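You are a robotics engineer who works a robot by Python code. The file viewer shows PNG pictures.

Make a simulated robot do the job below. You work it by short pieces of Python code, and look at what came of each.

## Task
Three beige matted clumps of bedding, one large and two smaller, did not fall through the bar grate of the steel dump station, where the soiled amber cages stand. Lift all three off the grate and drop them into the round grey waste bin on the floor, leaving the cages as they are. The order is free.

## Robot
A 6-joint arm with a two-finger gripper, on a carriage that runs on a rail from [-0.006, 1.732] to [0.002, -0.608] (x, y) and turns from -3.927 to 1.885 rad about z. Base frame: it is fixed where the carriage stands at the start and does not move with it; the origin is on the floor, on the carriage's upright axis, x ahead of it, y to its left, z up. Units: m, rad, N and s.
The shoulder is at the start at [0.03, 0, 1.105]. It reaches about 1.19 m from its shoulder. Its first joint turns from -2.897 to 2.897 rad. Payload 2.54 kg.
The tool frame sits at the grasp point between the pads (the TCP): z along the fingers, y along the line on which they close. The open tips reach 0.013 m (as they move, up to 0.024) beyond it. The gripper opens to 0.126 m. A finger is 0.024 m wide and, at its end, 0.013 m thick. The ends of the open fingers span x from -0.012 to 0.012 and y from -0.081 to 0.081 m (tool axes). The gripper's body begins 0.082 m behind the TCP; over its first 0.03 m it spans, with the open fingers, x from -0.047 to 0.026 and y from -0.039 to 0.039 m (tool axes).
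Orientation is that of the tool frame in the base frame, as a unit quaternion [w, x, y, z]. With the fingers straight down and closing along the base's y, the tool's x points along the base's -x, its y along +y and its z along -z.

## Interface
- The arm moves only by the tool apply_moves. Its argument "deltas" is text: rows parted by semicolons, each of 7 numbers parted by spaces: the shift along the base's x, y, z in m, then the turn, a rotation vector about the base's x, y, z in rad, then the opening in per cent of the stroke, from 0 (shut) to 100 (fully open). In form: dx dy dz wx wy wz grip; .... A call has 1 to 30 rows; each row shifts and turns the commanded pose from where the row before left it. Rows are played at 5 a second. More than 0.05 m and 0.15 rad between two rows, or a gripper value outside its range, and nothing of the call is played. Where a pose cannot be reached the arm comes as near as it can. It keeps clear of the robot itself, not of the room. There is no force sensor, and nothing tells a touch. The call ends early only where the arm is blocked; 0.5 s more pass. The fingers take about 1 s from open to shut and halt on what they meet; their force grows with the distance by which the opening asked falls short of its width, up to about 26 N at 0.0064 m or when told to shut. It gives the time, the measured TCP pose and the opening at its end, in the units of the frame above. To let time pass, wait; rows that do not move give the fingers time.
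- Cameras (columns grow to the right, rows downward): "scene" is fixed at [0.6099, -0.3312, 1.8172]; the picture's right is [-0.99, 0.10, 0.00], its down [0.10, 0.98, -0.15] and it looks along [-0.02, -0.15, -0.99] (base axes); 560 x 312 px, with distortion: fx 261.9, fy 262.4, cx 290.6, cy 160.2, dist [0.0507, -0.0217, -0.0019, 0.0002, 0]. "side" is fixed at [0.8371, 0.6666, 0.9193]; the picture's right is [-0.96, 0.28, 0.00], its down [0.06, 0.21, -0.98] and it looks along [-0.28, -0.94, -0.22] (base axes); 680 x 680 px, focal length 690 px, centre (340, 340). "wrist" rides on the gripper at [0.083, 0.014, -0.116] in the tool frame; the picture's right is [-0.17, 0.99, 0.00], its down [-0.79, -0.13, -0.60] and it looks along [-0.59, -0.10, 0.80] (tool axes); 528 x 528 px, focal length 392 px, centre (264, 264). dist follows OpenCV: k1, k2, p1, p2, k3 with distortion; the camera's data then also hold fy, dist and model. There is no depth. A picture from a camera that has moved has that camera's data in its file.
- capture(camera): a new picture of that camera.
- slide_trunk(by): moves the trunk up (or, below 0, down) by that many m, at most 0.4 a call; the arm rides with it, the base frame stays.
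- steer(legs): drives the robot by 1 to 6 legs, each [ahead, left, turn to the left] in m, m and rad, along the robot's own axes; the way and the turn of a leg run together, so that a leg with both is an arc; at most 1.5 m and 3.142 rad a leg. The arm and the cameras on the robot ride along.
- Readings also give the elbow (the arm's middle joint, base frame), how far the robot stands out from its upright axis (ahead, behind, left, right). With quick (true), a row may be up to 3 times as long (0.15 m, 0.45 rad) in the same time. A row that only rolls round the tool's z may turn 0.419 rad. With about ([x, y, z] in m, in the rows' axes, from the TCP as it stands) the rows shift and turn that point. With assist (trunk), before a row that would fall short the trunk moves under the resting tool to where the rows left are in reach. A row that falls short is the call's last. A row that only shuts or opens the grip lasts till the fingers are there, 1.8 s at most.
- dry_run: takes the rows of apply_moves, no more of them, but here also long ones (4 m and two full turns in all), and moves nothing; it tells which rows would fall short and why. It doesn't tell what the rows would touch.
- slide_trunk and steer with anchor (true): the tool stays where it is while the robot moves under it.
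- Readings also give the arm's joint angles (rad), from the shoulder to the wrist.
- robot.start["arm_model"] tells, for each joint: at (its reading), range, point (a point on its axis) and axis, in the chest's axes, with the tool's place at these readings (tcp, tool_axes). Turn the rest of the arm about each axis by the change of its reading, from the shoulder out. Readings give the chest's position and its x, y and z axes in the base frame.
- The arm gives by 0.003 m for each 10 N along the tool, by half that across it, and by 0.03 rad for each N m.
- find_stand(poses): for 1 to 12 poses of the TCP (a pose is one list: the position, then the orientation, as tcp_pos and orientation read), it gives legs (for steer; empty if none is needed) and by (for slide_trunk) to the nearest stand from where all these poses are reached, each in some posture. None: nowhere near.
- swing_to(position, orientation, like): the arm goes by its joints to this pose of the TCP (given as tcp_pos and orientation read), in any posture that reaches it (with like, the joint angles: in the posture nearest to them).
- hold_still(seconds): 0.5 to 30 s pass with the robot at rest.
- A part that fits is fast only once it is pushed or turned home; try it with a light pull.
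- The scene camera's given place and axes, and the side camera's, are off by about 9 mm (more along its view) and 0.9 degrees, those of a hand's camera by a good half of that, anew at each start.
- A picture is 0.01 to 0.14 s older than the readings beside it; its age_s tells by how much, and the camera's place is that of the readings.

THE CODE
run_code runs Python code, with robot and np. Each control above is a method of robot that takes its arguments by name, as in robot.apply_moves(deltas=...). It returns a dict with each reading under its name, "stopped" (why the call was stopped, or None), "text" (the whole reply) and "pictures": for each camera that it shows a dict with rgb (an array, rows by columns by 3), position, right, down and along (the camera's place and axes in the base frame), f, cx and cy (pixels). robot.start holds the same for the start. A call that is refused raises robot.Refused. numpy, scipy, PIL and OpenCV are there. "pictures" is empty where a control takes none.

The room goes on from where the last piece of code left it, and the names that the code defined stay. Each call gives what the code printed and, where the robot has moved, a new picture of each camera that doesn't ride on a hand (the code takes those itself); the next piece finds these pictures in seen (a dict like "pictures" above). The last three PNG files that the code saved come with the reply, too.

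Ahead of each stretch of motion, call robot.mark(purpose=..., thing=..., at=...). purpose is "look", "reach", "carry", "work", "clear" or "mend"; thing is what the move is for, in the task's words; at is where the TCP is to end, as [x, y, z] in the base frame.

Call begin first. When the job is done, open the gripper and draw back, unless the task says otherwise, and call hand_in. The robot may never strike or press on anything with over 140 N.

Request:
begin()

```text
The code runs in /workdir/runs/start0.
time_s: 0.0
tcp_pos: [0.2162, -0.4461, 1.0692]
orientation: [0.0, -0.001, 1.0, 0.001]
gripper_width: 0.1247
joint angles: [1.175, 0.113, 0.0, 2.204, 0.0, 1.571, -1.175]
elbow: [0.0478, -0.0475, 1.549]
trunk travel left (down, up): [-0.325, 0.165]
robot x, y, heading: [-0.0041, -0.001, -0.001]
stands out: [0.266, 0.238, 1.962, 0.839]
chest position: [-0.0001, -0.0014, 1.1043]
chest axes: [[1.0, 0.0, 0.0], [0.0, 1.0, 0.0], [0.0, 0.0, 1.0]]
at 0 s; pictures: scene, side
```

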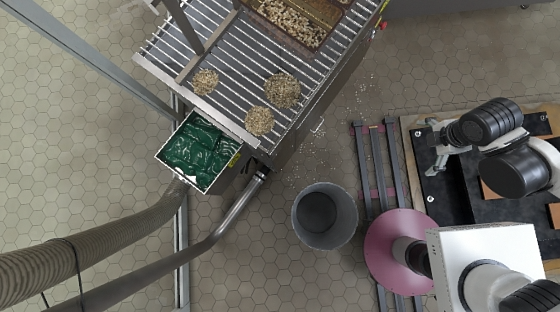

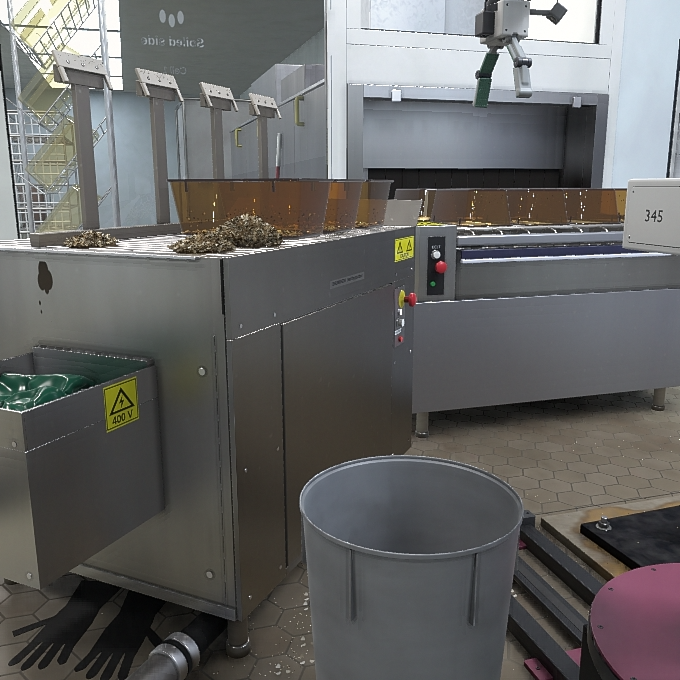

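```python
import numpy as np, cv2
from PIL import Image
s=robot.start
for k,v in s.items():
    if k!='pictures': print(k,v)
for k,p in s['pictures'].items():
    print(k,{a:b for a,b in p.items() if a!='rgb'})
sc=s['pictures']['scene']['rgb']; sd=s['pictures']['side']['rgb']
Image.fromarray(sc).resize((1680,936),Image.LANCZOS).save('sc.png')
Image.fromarray(sd[130:330,0:440]).resize((1760,800),Image.LANCZOS).save('sd.png')
w=robot.capture(camera='wrist')
print({a:b for a,b in w['pictures']['wrist'].items() if a!='rgb'})
Image.fromarray(w['pictures']['wrist']['rgb']).resize((1056,1056),Image.LANCZOS).save('w.png')
```

```text
stopped None
text time_s: 0.0
tcp_pos: [0.2162, -0.4461, 1.0692]
orientation: [0.0, -0.001, 1.0, 0.001]
gripper_width: 0.1247
joint angles: [1.175, 0.113, 0.0, 2.204, 0.0, 1.571, -1.175]
elbow: [0.0478, -0.0475, 1.549]
trunk travel left (down, up): [-0.325, 0.165]
robot x, y, heading: [-0.0041, -0.001, -0.001]
stands out: [0.266, 0.238, 1.962, 0.839]
chest position: [-0.0001, -0.0014, 1.1043]
chest axes: [[1.0, 0.0, 0.0], [0.0, 1.0, 0.0], [0.0, 0.0, 1.0]]
time_s 0.0
tcp_pos [0.2162, -0.4461, 1.0692]
orientation [0.0, -0.001, 1.0, 0.001]
gripper_width 0.1247
joint angles [1.175, 0.113, 0.0, 2.204, 0.0, 1.571, -1.175]
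elbow [0.0478, -0.0475, 1.549]
trunk travel left (down, up) [-0.325, 0.165]
robot x, y, heading [-0.0041, -0.001, -0.001]
stands out [0.266, 0.238, 1.962, 0.839]
chest position [-0.0001, -0.0014, 1.1043]
chest axes [[1.0, 0.0, 0.0], [0.0, 1.0, 0.0], [0.0, 0.0, 1.0]]
arm_model {'at': [1.17443, 0.11275, 0.0, 2.20383, 0.0, 1.5708, -1.17461], 'range': [[-2.86234, 2.86234], [-0.90757, 1.46608], [0.0, 0.0], [0.48869, 2.9147], [-2.86234, 2.86234], [-2.00713, 2.00713], [-3.00197, 3.00197]], 'point': [[0.03, 0.0, -0.178], [0.03, 0.0, 0.0], [0.0358, -0.0139, 0.1333], [0.0494, -0.0464, 0.4444], [0.1779, -0.3535, 0.2002], [0.2165, -0.4457, 0.2002], [0.2165, -0.4457, 0.1352]], 'axis': [[0.0, 0.0, -1.0], [0.0, 0.0, 0.0], [0.0, 0.0, 0.0], [0.0, 0.0, 0.0], [0.386, -0.9225, 0.0], [0.9225, 0.386, -0.0001], [-0.0001, -0.0001, -1.0]], 'slides': [False, False, False, False, False, False, False], 'tcp': [0.2165, -0.4457, -0.0356], 'tool_axes': [[-1.0, 0.0, 0.0001], [0.0, 1.0, -0.0001], [-0.0001, -0.0001, -1.0]]}
scene {'position': array([ 0.6099, -0.3312,  1.8172]), 'right': array([-0.9945,  0.1046,  0.    ]), 'down': array([ 0.1034,  0.9836, -0.148 ]), 'along': array([-0.0155, -0.1472, -0.989 ]), 'f': 261.9, 'cx': 290.6, 'cy': 160.2, 'fy': 262.4, 'dist': array([ 0.0507, -0.0217, -0.0019,  0.0002,  0.    ]), 'model': 'radial', 'age_s': 0.07}
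wrist {'position': array([ 0.1346, -0.4302,  1.1853]), 'right': array([1.674e-01, 9.859e-01, 6.000e-04]), 'down': array([ 0.791 , -0.1347,  0.5969]), 'along': array([ 0.5885, -0.0994, -0.8024]), 'f': 391.7, 'cx': 264.0, 'cy': 264.0, 'age_s': 0.086}
side {'position': array([0.8371, 0.6666, 0.9193]), 'right': array([-0.9594,  0.2821,  0.    ]), 'down': array([ 0.0621,  0.2112, -0.9755]), 'along': array([-0.2752, -0.9358, -0.2201]), 'f': 690.2, 'cx': 340.0, 'cy': 340.0, 'age_s': 0.085}
{'position': array([ 0.1346, -0.4302,  1.1853]), 'right': array([1.674e-01, 9.859e-01, 6.000e-04]), 'down': array([ 0.791 , -0.1347,  0.5969]), 'along': array([ 0.5885, -0.0994, -0.8024]), 'f': 391.7, 'cx': 264.0, 'cy': 264.0, 'age_s': 0.086}
at 0 s; pictures: sc.png, sd.png, w.png
```

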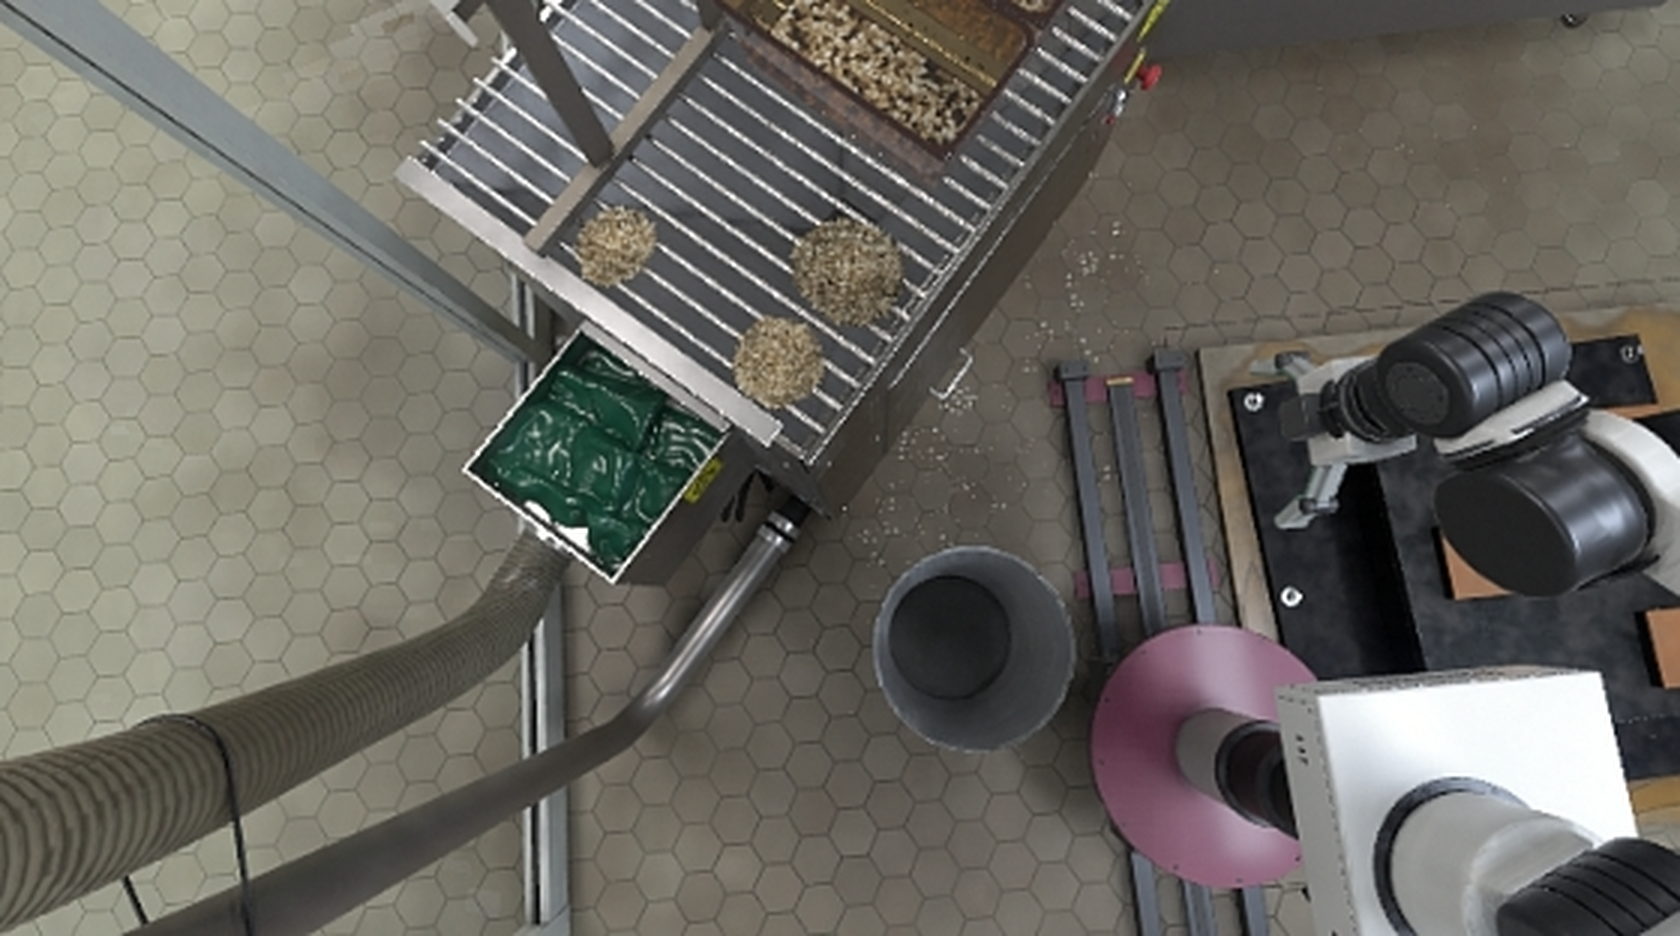

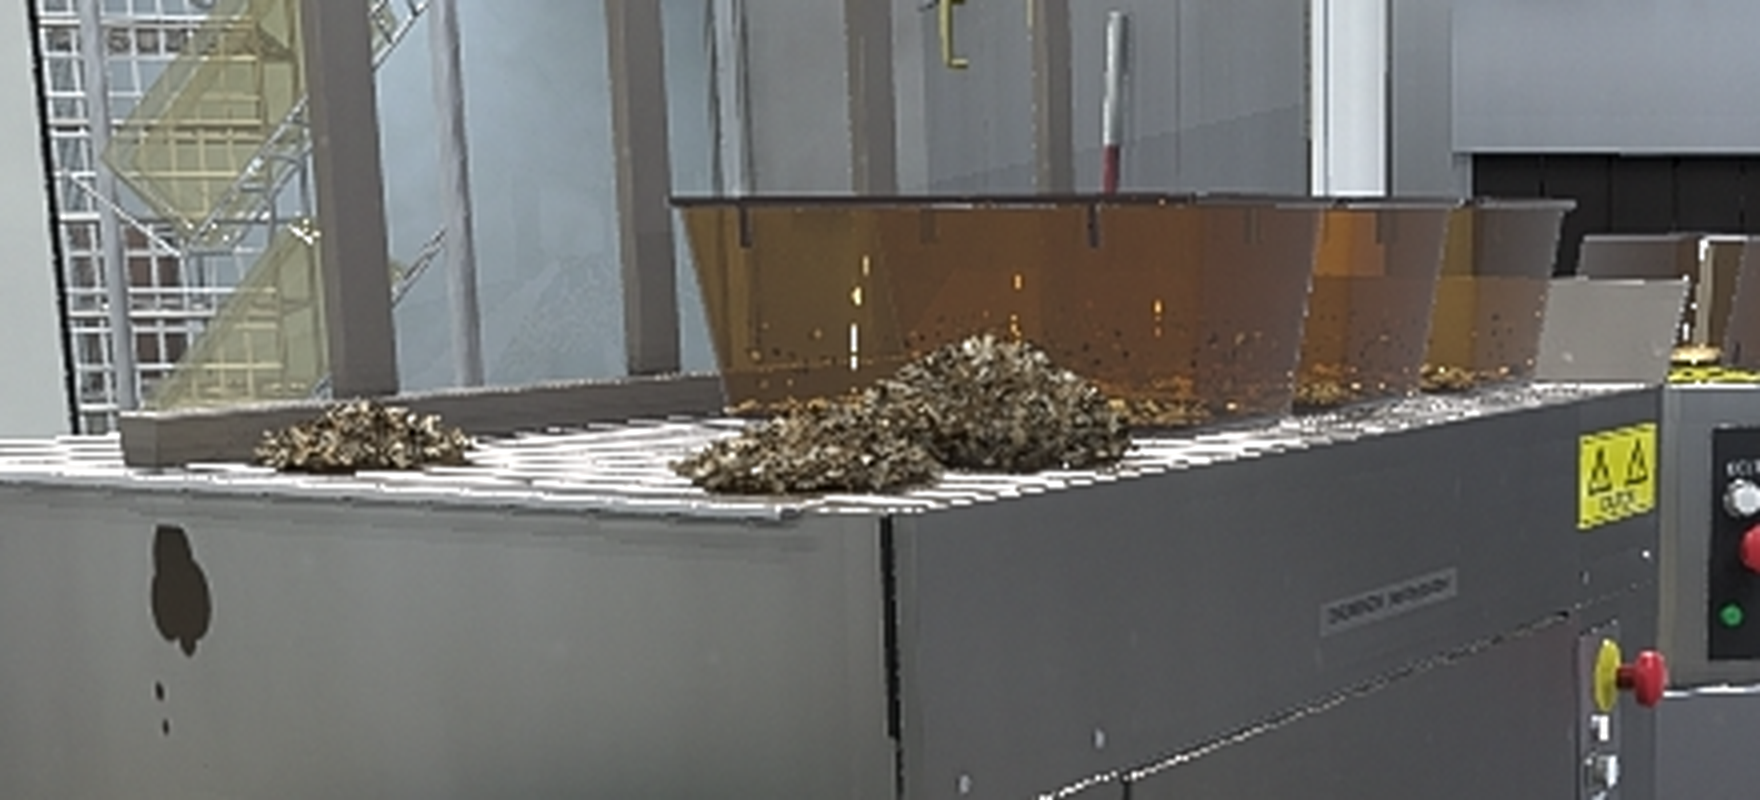

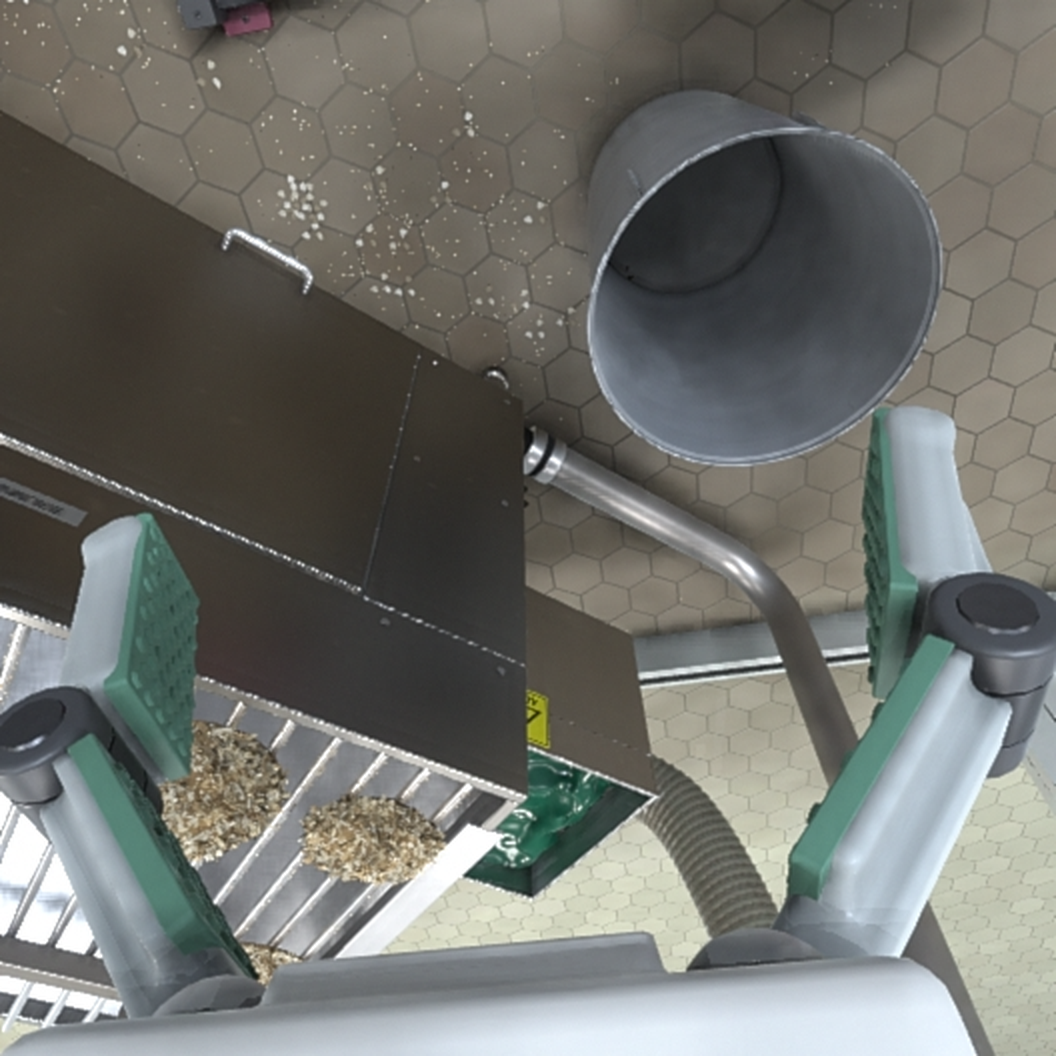

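```python
P0=dict(s['pictures']); P0['wrist']=w['pictures']['wrist']
def ray(p,u,v):
    if 'dist' in p and p['dist'] is not None:
        K=np.array([[p['f'],0,p['cx']],[0,p.get('fy',p['f']),p['cy']],[0,0,1]])
        x,y=cv2.undistortPoints(np.array([[[u,v]]],float),K,np.array(p['dist']))[0,0]
    else:
        x=(u-p['cx'])/p['f']; y=(v-p['cy'])/p['f']
    d=np.array(p['along'])+x*np.array(p['right'])+y*np.array(p['down'])
    return np.array(p['position']),d/np.linalg.norm(d)
def onz(p,u,v,z):
    o,d=ray(p,u,v); return o+d*(z-o[2])/d[2]
def tri(*obs):
    A=np.zeros((3,3));b=np.zeros(3);rs=[]
    for p,u,v in obs:
        o,d=ray(p,u,v);M=np.eye(3)-np.outer(d,d);A+=M;b+=M@o;rs.append((o,M))
    X=np.linalg.solve(A,b)
    return X.round(4),[round(float(np.linalg.norm(M@(X-o))),4) for o,M in rs]
def proj(p,X):
    X=np.array(X,float)-p['position']
    x,y,z=X@p['right'],X@p['down'],X@p['along']
    x/=z;y/=z
    if 'dist' in p:
        k1,k2,p1,p2,k3=p['dist'];r2=x*x+y*y;f=1+k1*r2+k2*r2*r2+k3*r2**3
        x,y=x*f+2*p1*x*y+p2*(r2+2*x*x),y*f+p1*(r2+2*y*y)+2*p2*x*y
    return np.array([p['cx']+p['f']*x,p['cy']+p.get('fy',p['f'])*y])
S,D,W=P0['scene'],P0['side'],P0['wrist']
print('corner',tri((S,808/3,460/3),(D,890/4,130+512/4),(W,526/2,796/2)))
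print('big',tri((S,848/3,271/3),(D,990/4,130+420/4),(W,210/2,790/2)))
print('mid',tri((S,778/3,361/3),(D,810/4,130+460/4),(W,372/2,838/2)))
print('far',tri((S,616/3,245/3),(D,365/4,130+445/4)))
print('boxcorner',tri((S,614/3,581/3),(D,24,412),(W,657/2,797/2)))
for z in (0.35,0.4,0.45,0.5):
    print(z,[onz(S,u/3,v/3,z).round(3) for u,v in [(875,648),(1075,648),(975,546),(975,751)]])
    print('  ',[onz(D,u,v,z).round(3) for u,v in [(300,500),(523,505),(410,457),(410,557)]])
Image.fromarray(sc[40:170,160:330]).resize((1360,1040),Image.BICUBIC).save('sc.png')
```

```text
corner (array([ 0.6862, -0.5229,  0.7975]), [0.0122, 0.0103, 0.0039])
big (array([ 0.607 , -0.7618,  0.8192]), [0.0107, 0.0085, 0.0035])
mid (array([ 0.7091, -0.658 ,  0.8082]), [0.0091, 0.0078, 0.004])
far (array([ 0.9146, -0.8385,  0.8032]), [0.0098, 0.0098])
boxcorner (array([ 1.0091, -0.4062,  0.5905]), [0.0092, 0.0039, 0.0091])
0.35 [array([ 0.613, -0.242,  0.35 ]), array([ 0.251, -0.204,  0.35 ]), array([ 0.409, -0.407,  0.35 ]), array([ 0.455, -0.045,  0.35 ])]
   [array([ 0.575, -0.486,  0.35 ]), array([ 0.191, -0.351,  0.35 ]), array([ 0.302, -0.62 ,  0.35 ]), array([ 0.456, -0.242,  0.35 ])]
0.4 [array([ 0.613, -0.245,  0.4  ]), array([ 0.263, -0.209,  0.4  ]), array([ 0.415, -0.405,  0.4  ]), array([ 0.46 , -0.055,  0.4  ])]
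   [array([ 0.598, -0.384,  0.4  ]), array([ 0.247, -0.262,  0.4  ]), array([ 0.349, -0.507,  0.4  ]), array([ 0.489, -0.162,  0.4  ])]
0.45 [array([ 0.613, -0.248,  0.45 ]), array([ 0.275, -0.213,  0.45 ]), array([ 0.422, -0.402,  0.45 ]), array([ 0.465, -0.064,  0.45 ])]
   [array([ 0.621, -0.283,  0.45 ]), array([ 0.304, -0.173,  0.45 ]), array([ 0.396, -0.394,  0.45 ]), array([ 0.523, -0.082,  0.45 ])]
0.5 [array([ 0.613, -0.251,  0.5  ]), array([ 0.288, -0.217,  0.5  ]), array([ 0.429, -0.399,  0.5  ]), array([ 0.47 , -0.074,  0.5  ])]
   [array([ 0.644, -0.182,  0.5  ]), array([ 0.361, -0.083,  0.5  ]), array([ 0.443, -0.281,  0.5  ]), array([ 0.556, -0.003,  0.5  ])]
at 0 s; pictures: sc.png
```

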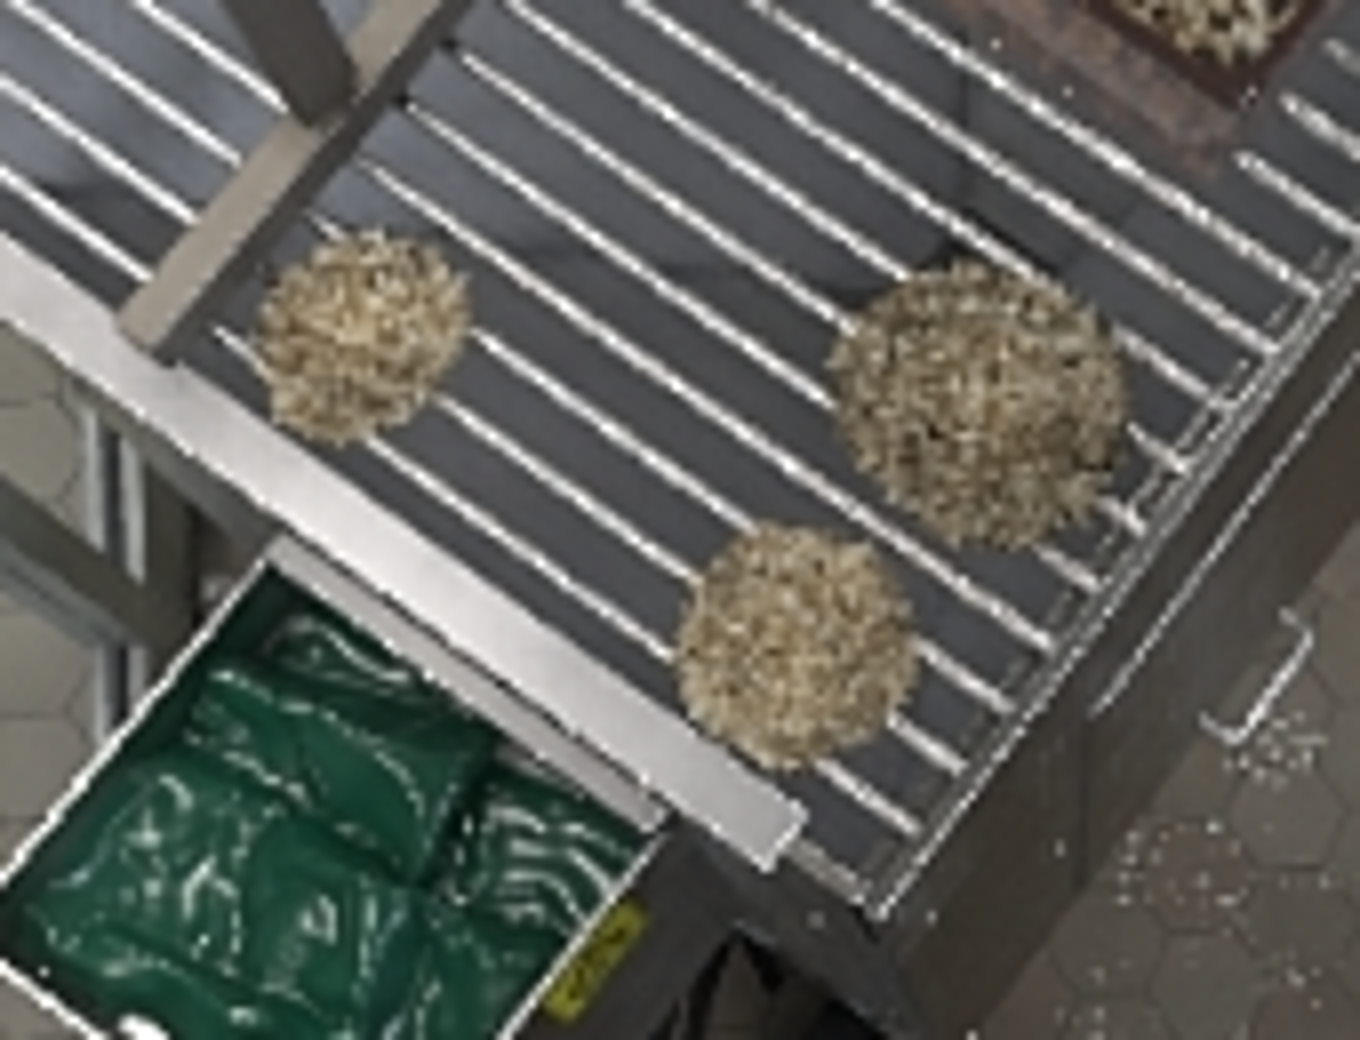

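```python
from scipy.spatial.transform import Rotation as R
def s8(u,v): return (160+(u+0.5)/8-0.5,40+(v+0.5)/8-0.5)
zg=0.797
a=onz(S,*s8(0,165),zg);b=onz(S,*s8(918,830),zg);print('bar',a,b,np.degrees(np.arctan2(*(b-a)[1::-1])))
a=onz(S,*s8(880,915),zg);b=onz(S,*s8(1360,250),zg);print('edge',a,b,np.degrees(np.arctan2(*(b-a)[1::-1])))
print('bar ends',[onz(S,*s8(u,v),zg).round(3) for u,v in [(918,830),(962,772),(1008,708),(1052,645),(1096,587),(1142,528),(1185,468),(1230,410),(1272,352),(1315,295)]])
outl={'big':[(830,365),(880,295),(960,263),(1050,280),(1105,330),(1128,410),(1100,490),(1020,548),(950,540),(880,490),(840,430)],
'mid':[(678,660),(700,575),(760,525),(850,535),(900,590),(920,660),(890,715),(830,755),(780,770),(720,735)],
'far':[(258,340),(290,275),(360,230),(440,250),(470,310),(440,375),(400,420),(340,445),(275,420)]}
for k,o in outl.items():
    pts=np.array([onz(S,*s8(u,v),0.81)[:2] for u,v in o]);c=(pts.max(0)+pts.min(0))/2
    print(k,c.round(3),[(d,round(np.ptp(pts@[np.cos(np.radians(d)),np.sin(np.radians(d))]),3)) for d in range(0,180,20)])
print('rail',[onz(S,*s8(u,v),0.822).round(3) for u,v in [(120,320),(150,350),(440,5)]], onz(S,*s8(175,365),zg).round(3))
print('post base',onz(S,*s8(330,110),0.822).round(3), tri((S,*s8(330,115)),(D,365/4,130+395/4)))
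print('cage corner top',tri((S,948/3,160/3),(D,1325/4,130+203/4)))
print('cage corner top far',onz(S,715/3,0,0.92))
for u,v in [(54,52),(107,60),(112,88),(55,80)]:
    o,d=ray(D,u,v);print('plate',[ (o+d*t).round(3) for t in (1.55,1.65,1.75)])
def Q(yaw,tilt=None):
    r=R.from_euler('z',yaw,degrees=True)*R.from_matrix(np.diag([-1,1,-1.]))
    if tilt is not None: r=R.from_rotvec(tilt)*r
    x,y,z,w_=r.as_quat();return [w_,x,y,z]
poses=[[0.709,-0.658,0.81]+Q(48),[0.607,-0.762,0.81]+Q(48),[0.915,-0.84,0.81]+Q(-42),[0.45,-0.235,0.58]+Q(48)]
print(robot.find_stand(poses=poses))
print(robot.find_stand(poses=poses[:2]+poses[3:]))
Image.fromarray(sd[30:270,20:320]).resize((1500,1200),Image.BICUBIC).save('sd.png')
Image.fromarray(sc[0:100,100:260]).resize((1280,800),Image.BICUBIC).save('sc.png')
```

```text
bar [ 1.08519435 -0.95012318  0.797     ] [ 0.65121062 -0.55716766  0.797     ] 137.84037463688307
edge [ 0.67396867 -0.51656074  0.797     ] [ 0.39565271 -0.83528955  0.797     ] -131.1276629958897
bar ends [array([ 0.651, -0.557,  0.797]), array([ 0.627, -0.584,  0.797]), array([ 0.6  , -0.614,  0.797]), array([ 0.575, -0.644,  0.797]), array([ 0.55 , -0.672,  0.797]), array([ 0.523, -0.7  ,  0.797]), array([ 0.498, -0.729,  0.797]), array([ 0.472, -0.757,  0.797]), array([ 0.447, -0.786,  0.797]), array([ 0.422, -0.814,  0.797])]
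big [ 0.598 -0.768] [(0, np.float64(0.147)), (20, np.float64(0.143)), (40, np.float64(0.139)), (60, np.float64(0.145)), (80, np.float64(0.147)), (100, np.float64(0.152)), (120, np.float64(0.149)), (140, np.float64(0.15)), (160, np.float64(0.152))]
mid [ 0.701 -0.654] [(0, np.float64(0.119)), (20, np.float64(0.114)), (40, np.float64(0.117)), (60, np.float64(0.123)), (80, np.float64(0.124)), (100, np.float64(0.124)), (120, np.float64(0.117)), (140, np.float64(0.119)), (160, np.float64(0.117))]
far [ 0.903 -0.835] [(0, np.float64(0.106)), (20, np.float64(0.111)), (40, np.float64(0.12)), (60, np.float64(0.115)), (80, np.float64(0.113)), (100, np.float64(0.107)), (120, np.float64(0.095)), (140, np.float64(0.093)), (160, np.float64(0.098))]
rail [array([ 1.019, -0.848,  0.822]), array([ 1.005, -0.831,  0.822]), array([ 0.85 , -1.   ,  0.822])] [ 1.003 -0.835  0.797]
post base [ 0.909 -0.949  0.822] (array([ 0.9191, -0.9477,  0.8221]), [0.0095, 0.0095])
cage corner top (array([ 0.4404, -0.836 ,  0.9268]), [0.0241, 0.0241])
cage corner top far [ 0.72696575 -1.08483068  0.92      ]
plate [array([ 0.966, -0.858,  1.169]), array([ 0.974, -0.956,  1.185]), array([ 0.983, -1.054,  1.201])]
plate [array([ 0.869, -0.864,  1.16 ]), array([ 0.871, -0.963,  1.176]), array([ 0.873, -1.062,  1.191])]
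plate [array([ 0.864, -0.872,  1.109]), array([ 0.865, -0.971,  1.121]), array([ 0.867, -1.07 ,  1.133])]
plate [array([ 0.969, -0.865,  1.119]), array([ 0.978, -0.964,  1.132]), array([ 0.986, -1.062,  1.144])]
{'stopped': None, 'text': 'legs: None\nby: None', 'legs': None, 'by': None, 'pictures': {}}
{'stopped': None, 'text': 'legs: [[0.0012, -0.3717, 0.0]]\nby: -0.3', 'legs': [[0.0012, -0.3717, 0.0]], 'by': -0.3, 'pictures': {}}
at 0 s; pictures: scene, side, sd.png, sc.png
```

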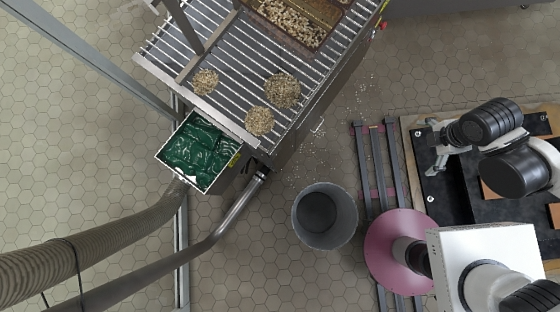

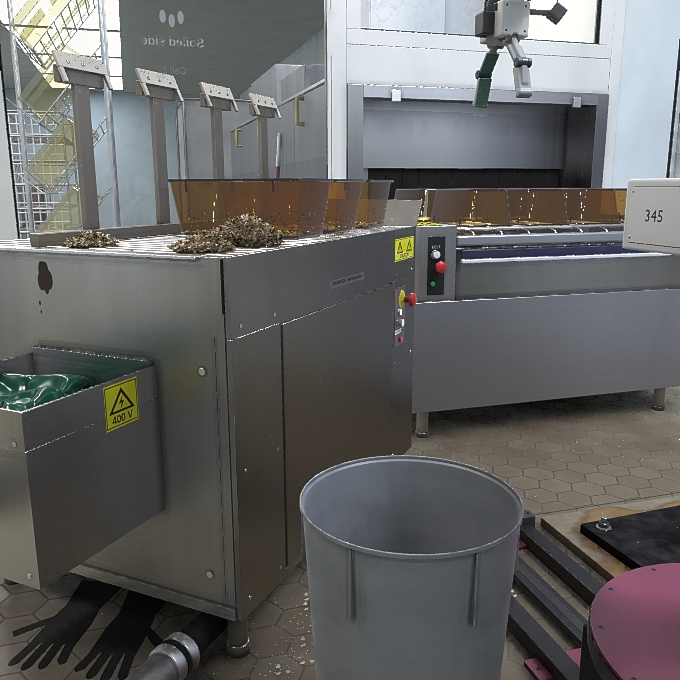

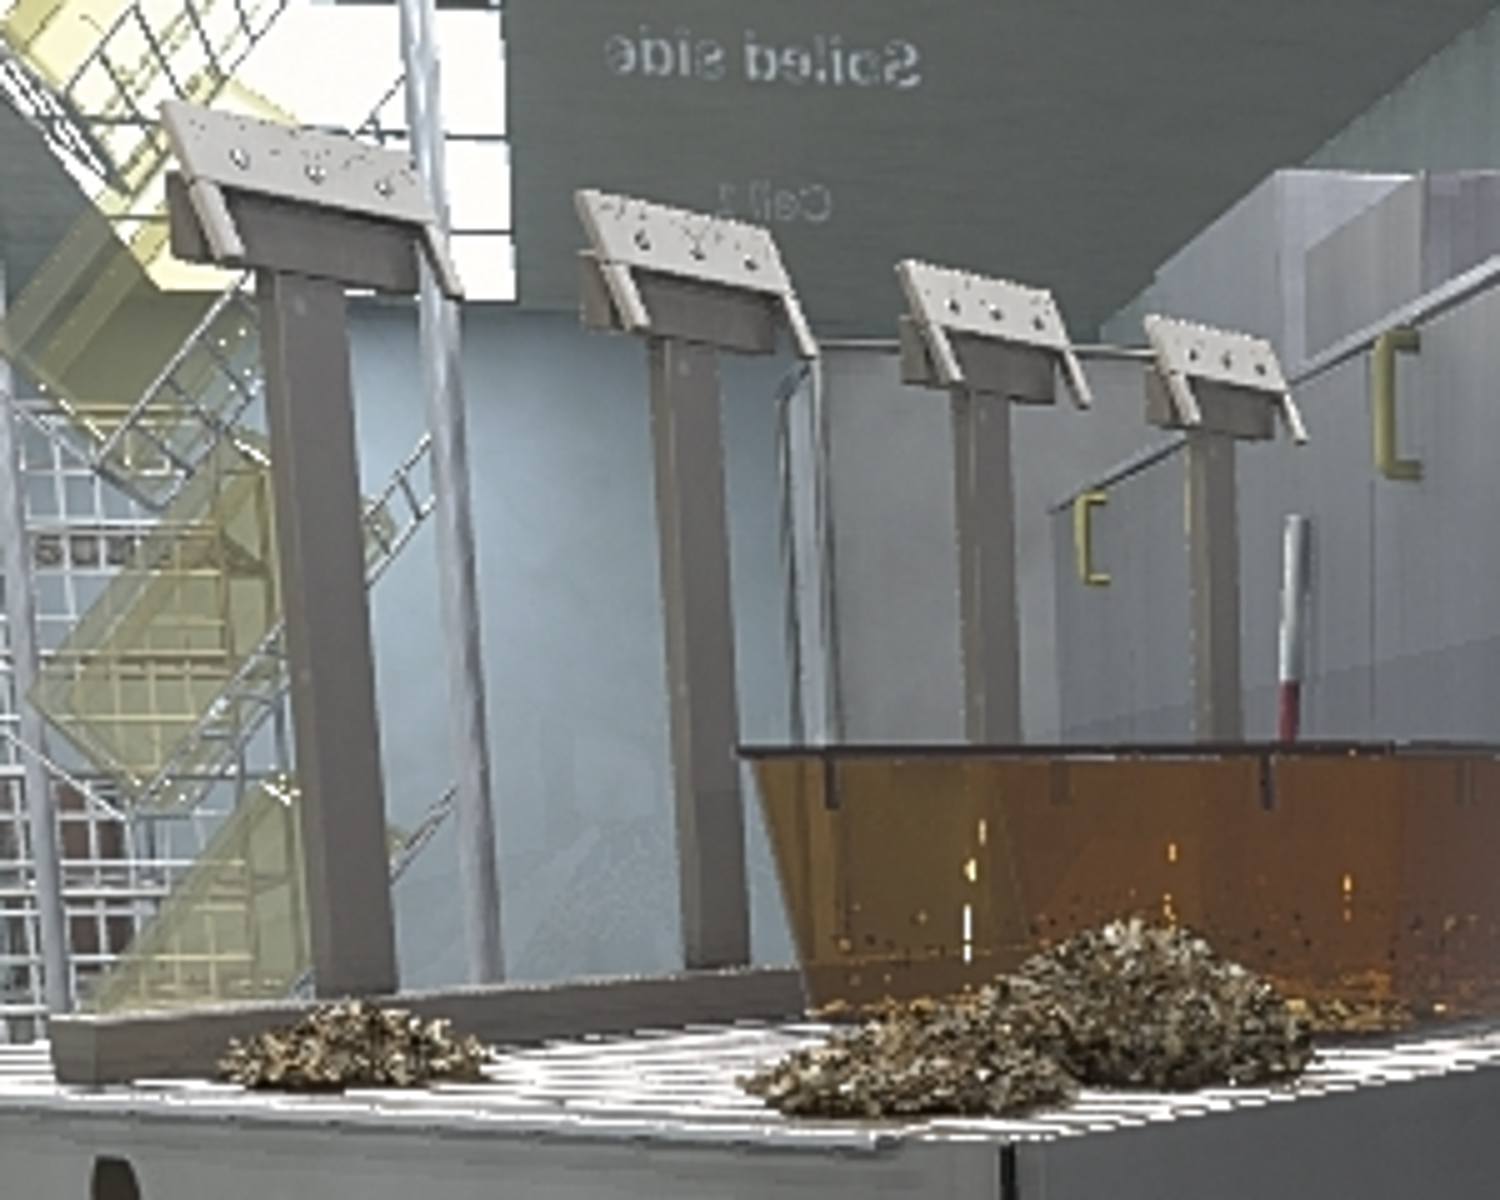

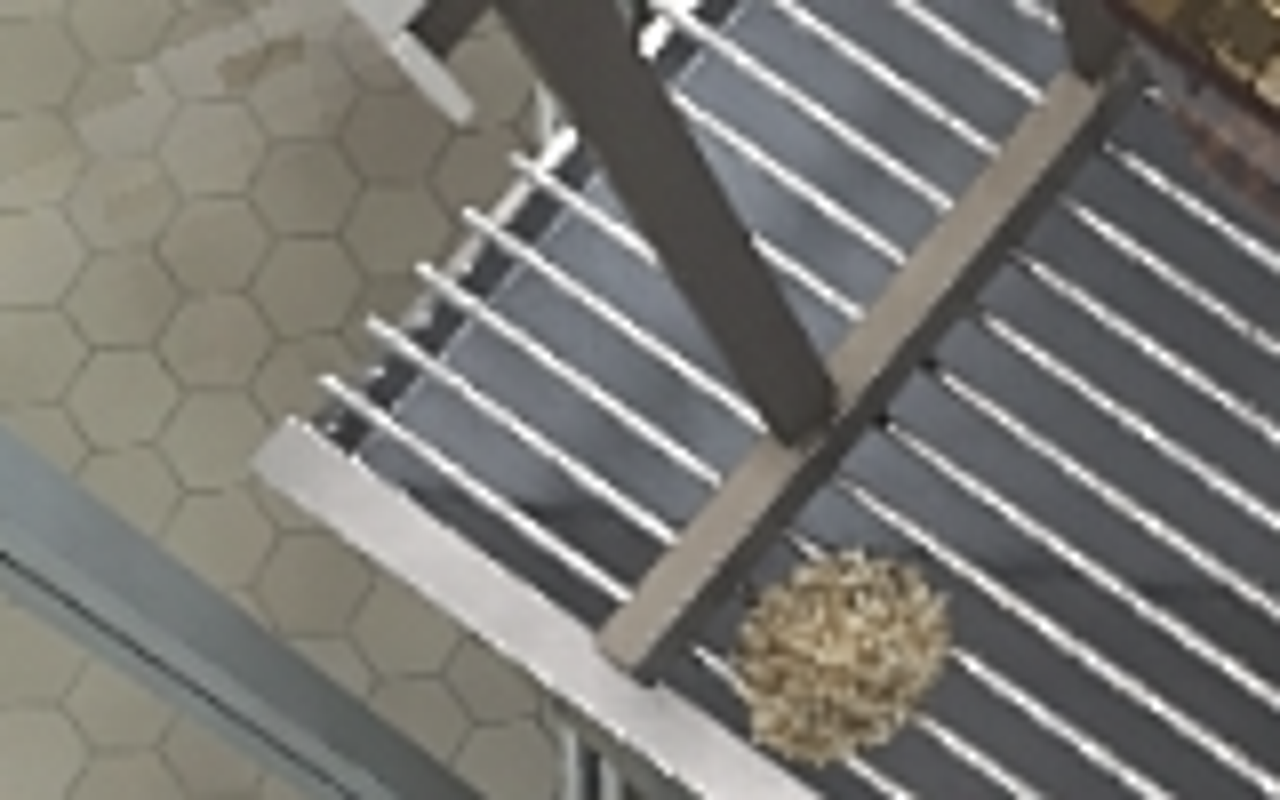

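```python
print('prong',tri((S,100+468/8,112/8),(D,20+238/5,30+255/5)))
U=np.array([np.cos(np.radians(138)),np.sin(np.radians(138)),0]);V=np.array([np.cos(np.radians(48)),np.sin(np.radians(48)),0])
for t in (15,25,35):
    tv=np.cross([0,0,1],U)*np.radians(t)
    pf=[0.909,-0.837,0.815]+Q(-42,tv)
    print(t,R.from_quat(pf[4:]+pf[3:4]).as_matrix()[:,2].round(2),robot.find_stand(poses=[pf])['text'], robot.find_stand(poses=[pf,poses[0],poses[1],poses[3]])['text'])
# bin rim fit from all three cameras
from scipy.optimize import least_squares
obs=[(S,u/3,v/3) for u,v in [(875,648),(1075,648),(975,546),(975,751),(904,577),(1046,720),(1046,577),(904,720)]]
obs+=[(D,u,v) for u,v in [(300,500),(523,505),(410,457),(410,557)]]
obs+=[(W,u/2,v/2) for u,v in [(588,325),(942,265),(780,127),(740,465),(650,190),(880,395)]]
def res(x):
    return [np.linalg.norm(onz(p,u,v,x[2])[:2]-x[:2])-x[3] for p,u,v in obs]
r=least_squares(res,[0.45,-0.23,0.46,0.165]);print(r.x,np.round(r.fun,3))
```

```text
prong (array([ 0.9406, -0.8963,  1.1189]), [0.0081, 0.0081])
15 [ 0.19 -0.17 -0.97] legs: [[0.002, -0.6113, 0.0]]
by: 0.0 legs: [[0.002, -0.5967, 0.0]]
by: -0.2
25 [ 0.31 -0.28 -0.91] legs: [[0.002, -0.6113, 0.0]]
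by: 0.0 legs: [[0.002, -0.5967, 0.0]]
by: -0.2
35 [ 0.43 -0.38 -0.82] legs: [[0.002, -0.6113, 0.0]]
by: 0.0 legs: [[0.002, -0.5967, 0.0]]
by: -0.2
[ 0.45114236 -0.24168271  0.44749645  0.16897897] [-0.007  0.01  -0.006  0.009 -0.013  0.01   0.004  0.002  0.006 -0.006
 -0.001  0.001  0.011 -0.013 -0.011  0.012 -0.001 -0.009]
at 0 s; pictures: scene, side
```

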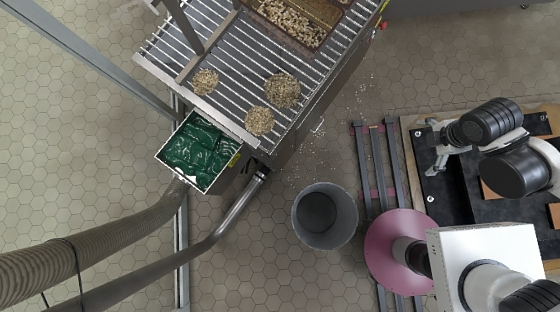

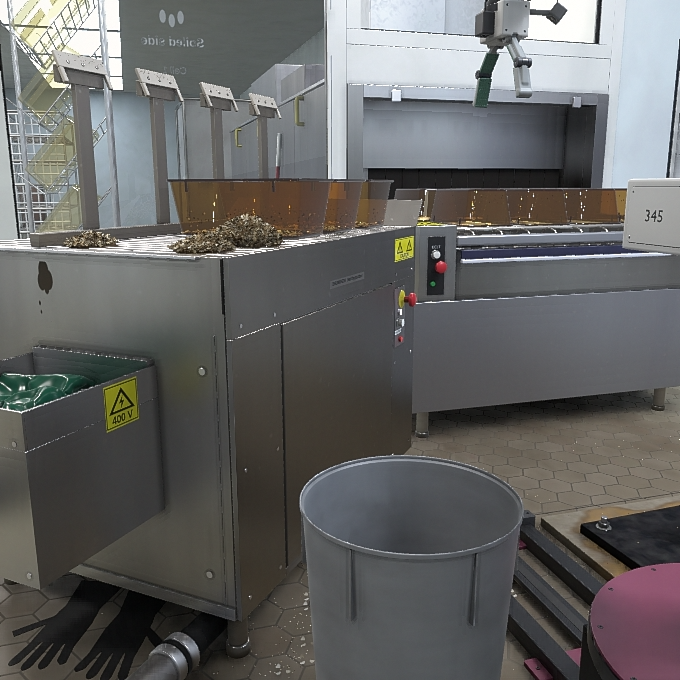

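```python
tv=np.cross([0,0,1],U)*np.radians(22)
pf=[0.909,-0.837,0.815]+Q(-42,tv)
for z in (0.48,0.52,0.56,0.6,0.65,0.7,0.75):
    print(z,robot.find_stand(poses=[pf,poses[0],poses[1],[0.45,-0.24,z]+Q(48)])['text'].replace('\n',' '))
for z in (0.5,0.6,0.7):
    try:
        print(robot.dry_run(deltas=f"0.23 0.8 {z-1.069} 0 0 0.8 100")['text'])
    except Exception as e: print(e)
```

```text
0.48 legs: [[0.002, -0.5967, 0.0]] by: -0.3
0.52 legs: [[0.0017, -0.5217, 0.0]] by: -0.3
0.56 legs: [[0.002, -0.5967, 0.0]] by: -0.2
0.6 legs: [[0.0017, -0.5217, 0.0]] by: -0.2
0.65 legs: [[0.002, -0.5967, 0.0]] by: -0.1
0.7 legs: [[0.0017, -0.5217, 0.0]] by: -0.1
0.75 legs: [[0.002, -0.5967, 0.0]] by: 0.0
would fall short: row 1 (row 1: joint 3 at its end (1 is at the shoulder); short by 0.697 m and 0.559 rad; the last pose is in reach with the trunk moved by -0.25 m; with assist the robot looks for a place from which the rows are in reach)
would fall short: row 1 (row 1: joint 3 at its end (1 is at the shoulder); short by 0.608 m and 0.524 rad; the last pose is in reach with the trunk moved by -0.15 m; with assist the robot looks for a place from which the rows are in reach)
would fall short: row 1 (row 1: joint 3 at its end (1 is at the shoulder); short by 0.492 m and 0.436 rad; the last pose is in reach with the trunk moved by -0.05 m; with assist the robot looks for a place from which the rows are in reach)
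at 0 s; pictures: scene, side
```

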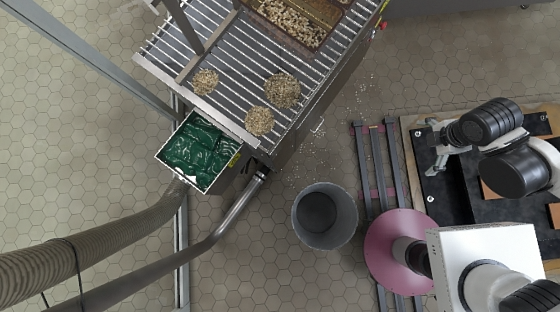

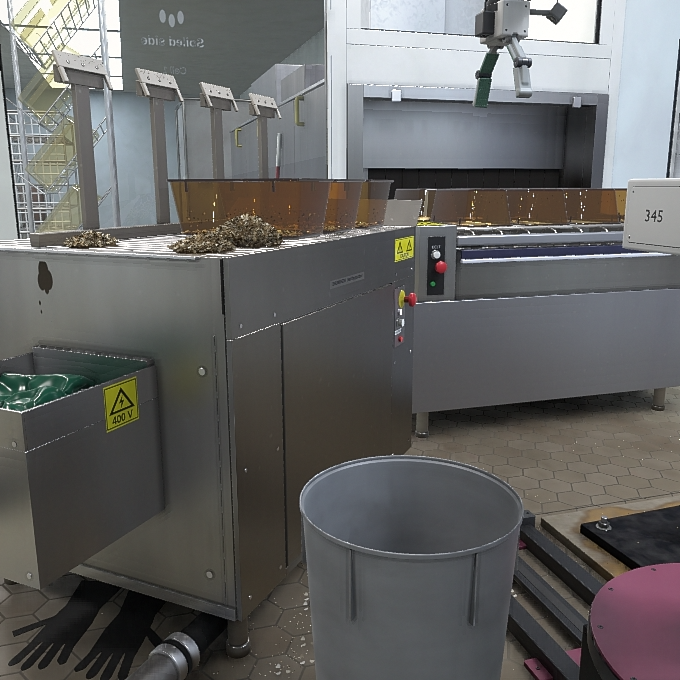

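```python
def show(r):
    print({k:r[k] for k in ('stopped','time_s','tcp_pos','orientation','gripper_width','joint angles','elbow','robot x, y, heading','trunk travel left (down, up)') if k in r})
def wcap(name,scale=2):
    p=robot.capture(camera='wrist')['pictures']['wrist']
    Image.fromarray(p['rgb']).resize((528*scale,528*scale),Image.LANCZOS).save(name);return p
robot.mark(purpose='reach',thing='the nearer small clump of bedding',at=[0.706,-0.657,0.82])
th=np.radians(48);L=0.597*(th/2)/np.sin(th/2)
r=robot.steer(legs=[[float(-L*np.sin(th/2)),float(-L*np.cos(th/2)),float(th)]])
print(r['text'])
W1=wcap('w.png')
```

```text
time_s: 3.5
tcp_pos: [0.4786, -0.7297, 1.0696]
orientation: [0.0, -0.409, 0.913, 0.0]
gripper_width: 0.1247
joint angles: [1.175, 0.113, 0.0, 2.204, 0.0, 1.571, -1.175]
elbow: [0.0689, -0.5875, 1.5516]
trunk travel left (down, up): [-0.325, 0.165]
robot x, y, heading: [0.0014, -0.5966, 0.84]
stands out: [1.987, 0.268, 1.808, 0.526]
chest position: [0.0015, -0.5939, 1.1033]
chest axes: [[0.6669, 0.7452, 0.0002], [-0.7452, 0.6669, -0.0003], [-0.0003, 0.0, 1.0]]
at 4 s; pictures: scene, side, w.png
```

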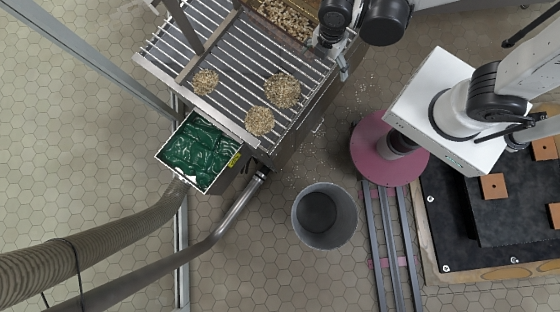

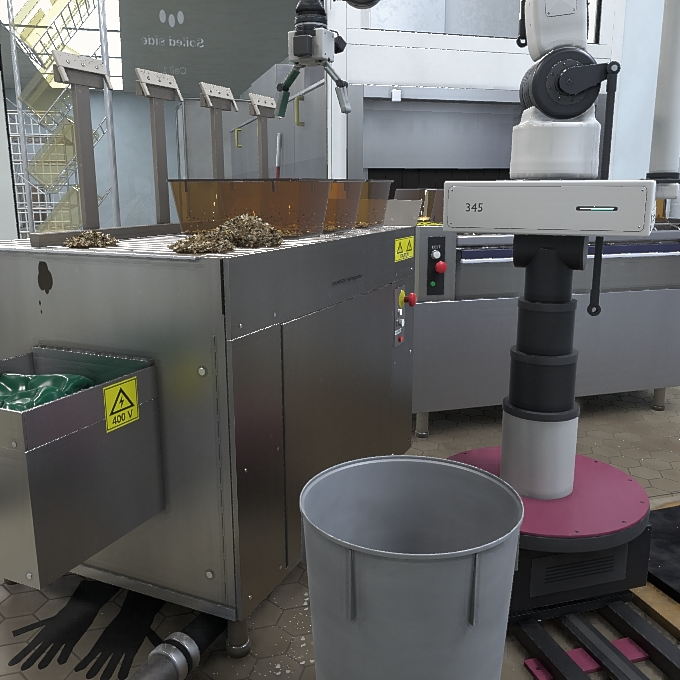

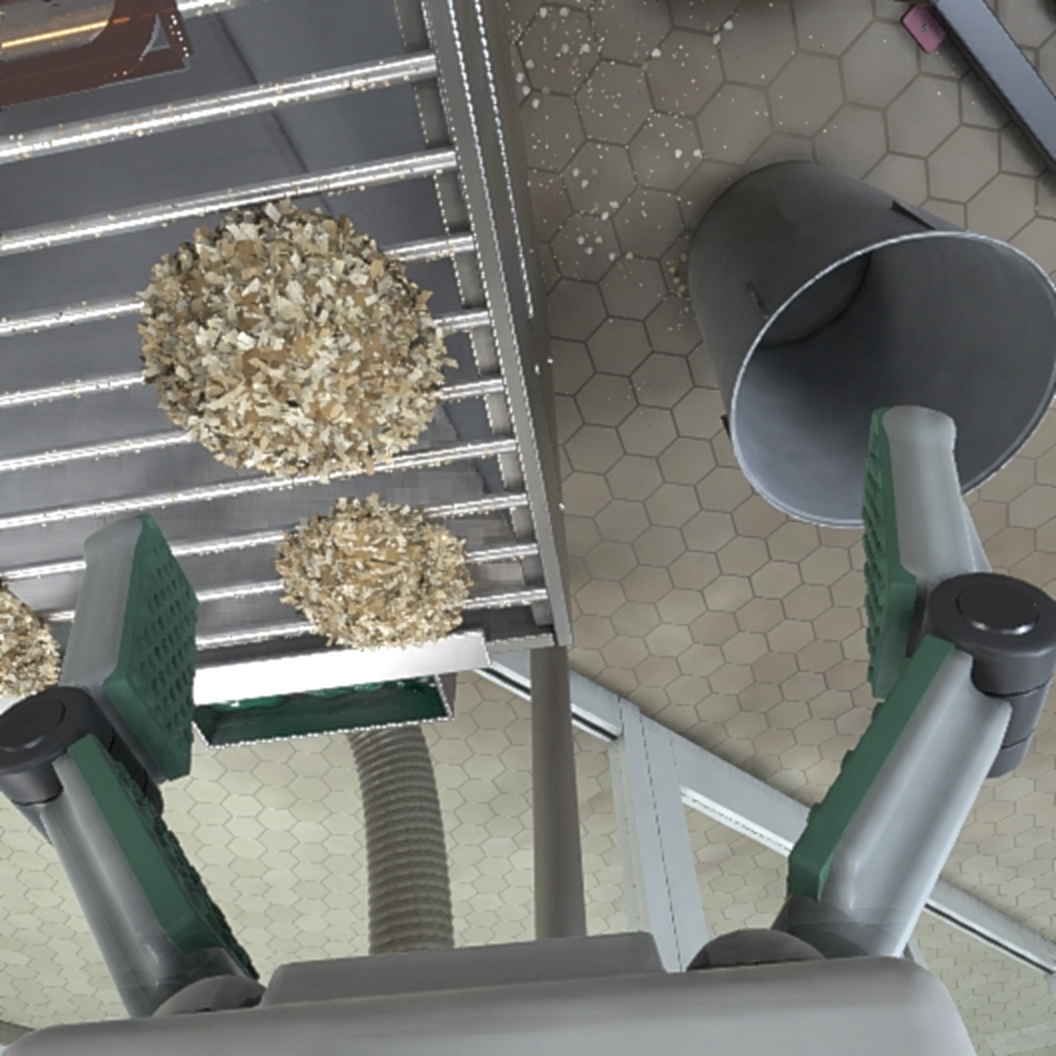

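```python
def uv(X): X=np.asarray(X); return np.array([X[...,:2]@U[:2],X[...,:2]@V[:2]]).T
print('corner',tri((W,526/2,796/2),(W1,571/2,645/2)))
print('strip corner',tri((W,469/2,825/2),(W1,484/2,632/2)), tri((W,501/2,836/2),(W1,490/2,668/2)))
be0=[(471,787),(428,771),(385,754),(340,737),(292,720),(243,702)]
be1=[(546,594),(536,549),(526,499),(515,445),(503,385),(489,319)]
for a,b in zip(be0,be1):
    X,e=tri((W,a[0]/2,a[1]/2),(W1,b[0]/2,b[1]/2));print(X,e,uv(X).round(4))
o1={'big':[(138,330),(150,275),(200,230),(280,202),(350,222),(400,265),(432,300),(452,365),(435,420),(375,470),(320,478),(250,470),(190,435),(145,380)],
'mid':[(275,565),(295,525),(340,498),(375,495),(430,510),(465,545),(472,590),(455,628),(400,648),(345,648),(305,620),(280,595)]}
for k,o in o1.items():
    pts=np.array([onz(W1,u/2,v/2,0.812)[:2] for u,v in o]);c=(pts.max(0)+pts.min(0))/2
    q=uv(pts);print(k,c.round(3),q.min(0).round(3),q.max(0).round(3),[(d,round(float(np.ptp(pts@[np.cos(np.radians(d)),np.sin(np.radians(d))])),3)) for d in range(0,180,20)])
Image.fromarray(W1['rgb'][80:350,50:300]).resize((1250,1350),Image.BICUBIC).save('w.png')
sd1=seen['side']['rgb']
Image.fromarray(sd1[200:270,150:300]).resize((1500,700),Image.BICUBIC).save('sd.png')
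```

```text
corner (array([ 0.6899, -0.5237,  0.8032]), [0.0043, 0.0043])
strip corner (array([ 0.7157, -0.5775,  0.8063]), [0.0031, 0.0031]) (array([ 0.7401, -0.5542,  0.8053]), [0.0043, 0.0043])
[ 0.6659 -0.5653  0.8045] [0.0026, 0.0026] [-0.8731  0.0255]
[ 0.6405 -0.5941  0.8047] [0.0034, 0.0034] [-0.8735 -0.0129]
[ 0.6154 -0.622   0.8039] [0.0038, 0.0038] [-0.8735 -0.0505]
[ 0.5903 -0.6498  0.8039] [0.0042, 0.0042] [-0.8735 -0.0879]
[ 0.5646 -0.678   0.8048] [0.0047, 0.0047] [-0.8733 -0.1261]
[ 0.5399 -0.7058  0.8048] [0.0052, 0.0052] [-0.8735 -0.1632]
big [ 0.62  -0.768] [-1.056 -0.23 ] [-0.897 -0.084] [(0, 0.151), (20, 0.151), (40, 0.148), (60, 0.145), (80, 0.145), (100, 0.152), (120, 0.156), (140, 0.158), (160, 0.156)]
mid [ 0.72  -0.656] [-1.039 -0.069] [-0.915  0.054] [(0, 0.129), (20, 0.128), (40, 0.123), (60, 0.121), (80, 0.122), (100, 0.12), (120, 0.121), (140, 0.124), (160, 0.123)]
at 4 s; pictures: w.png, sd.png
```

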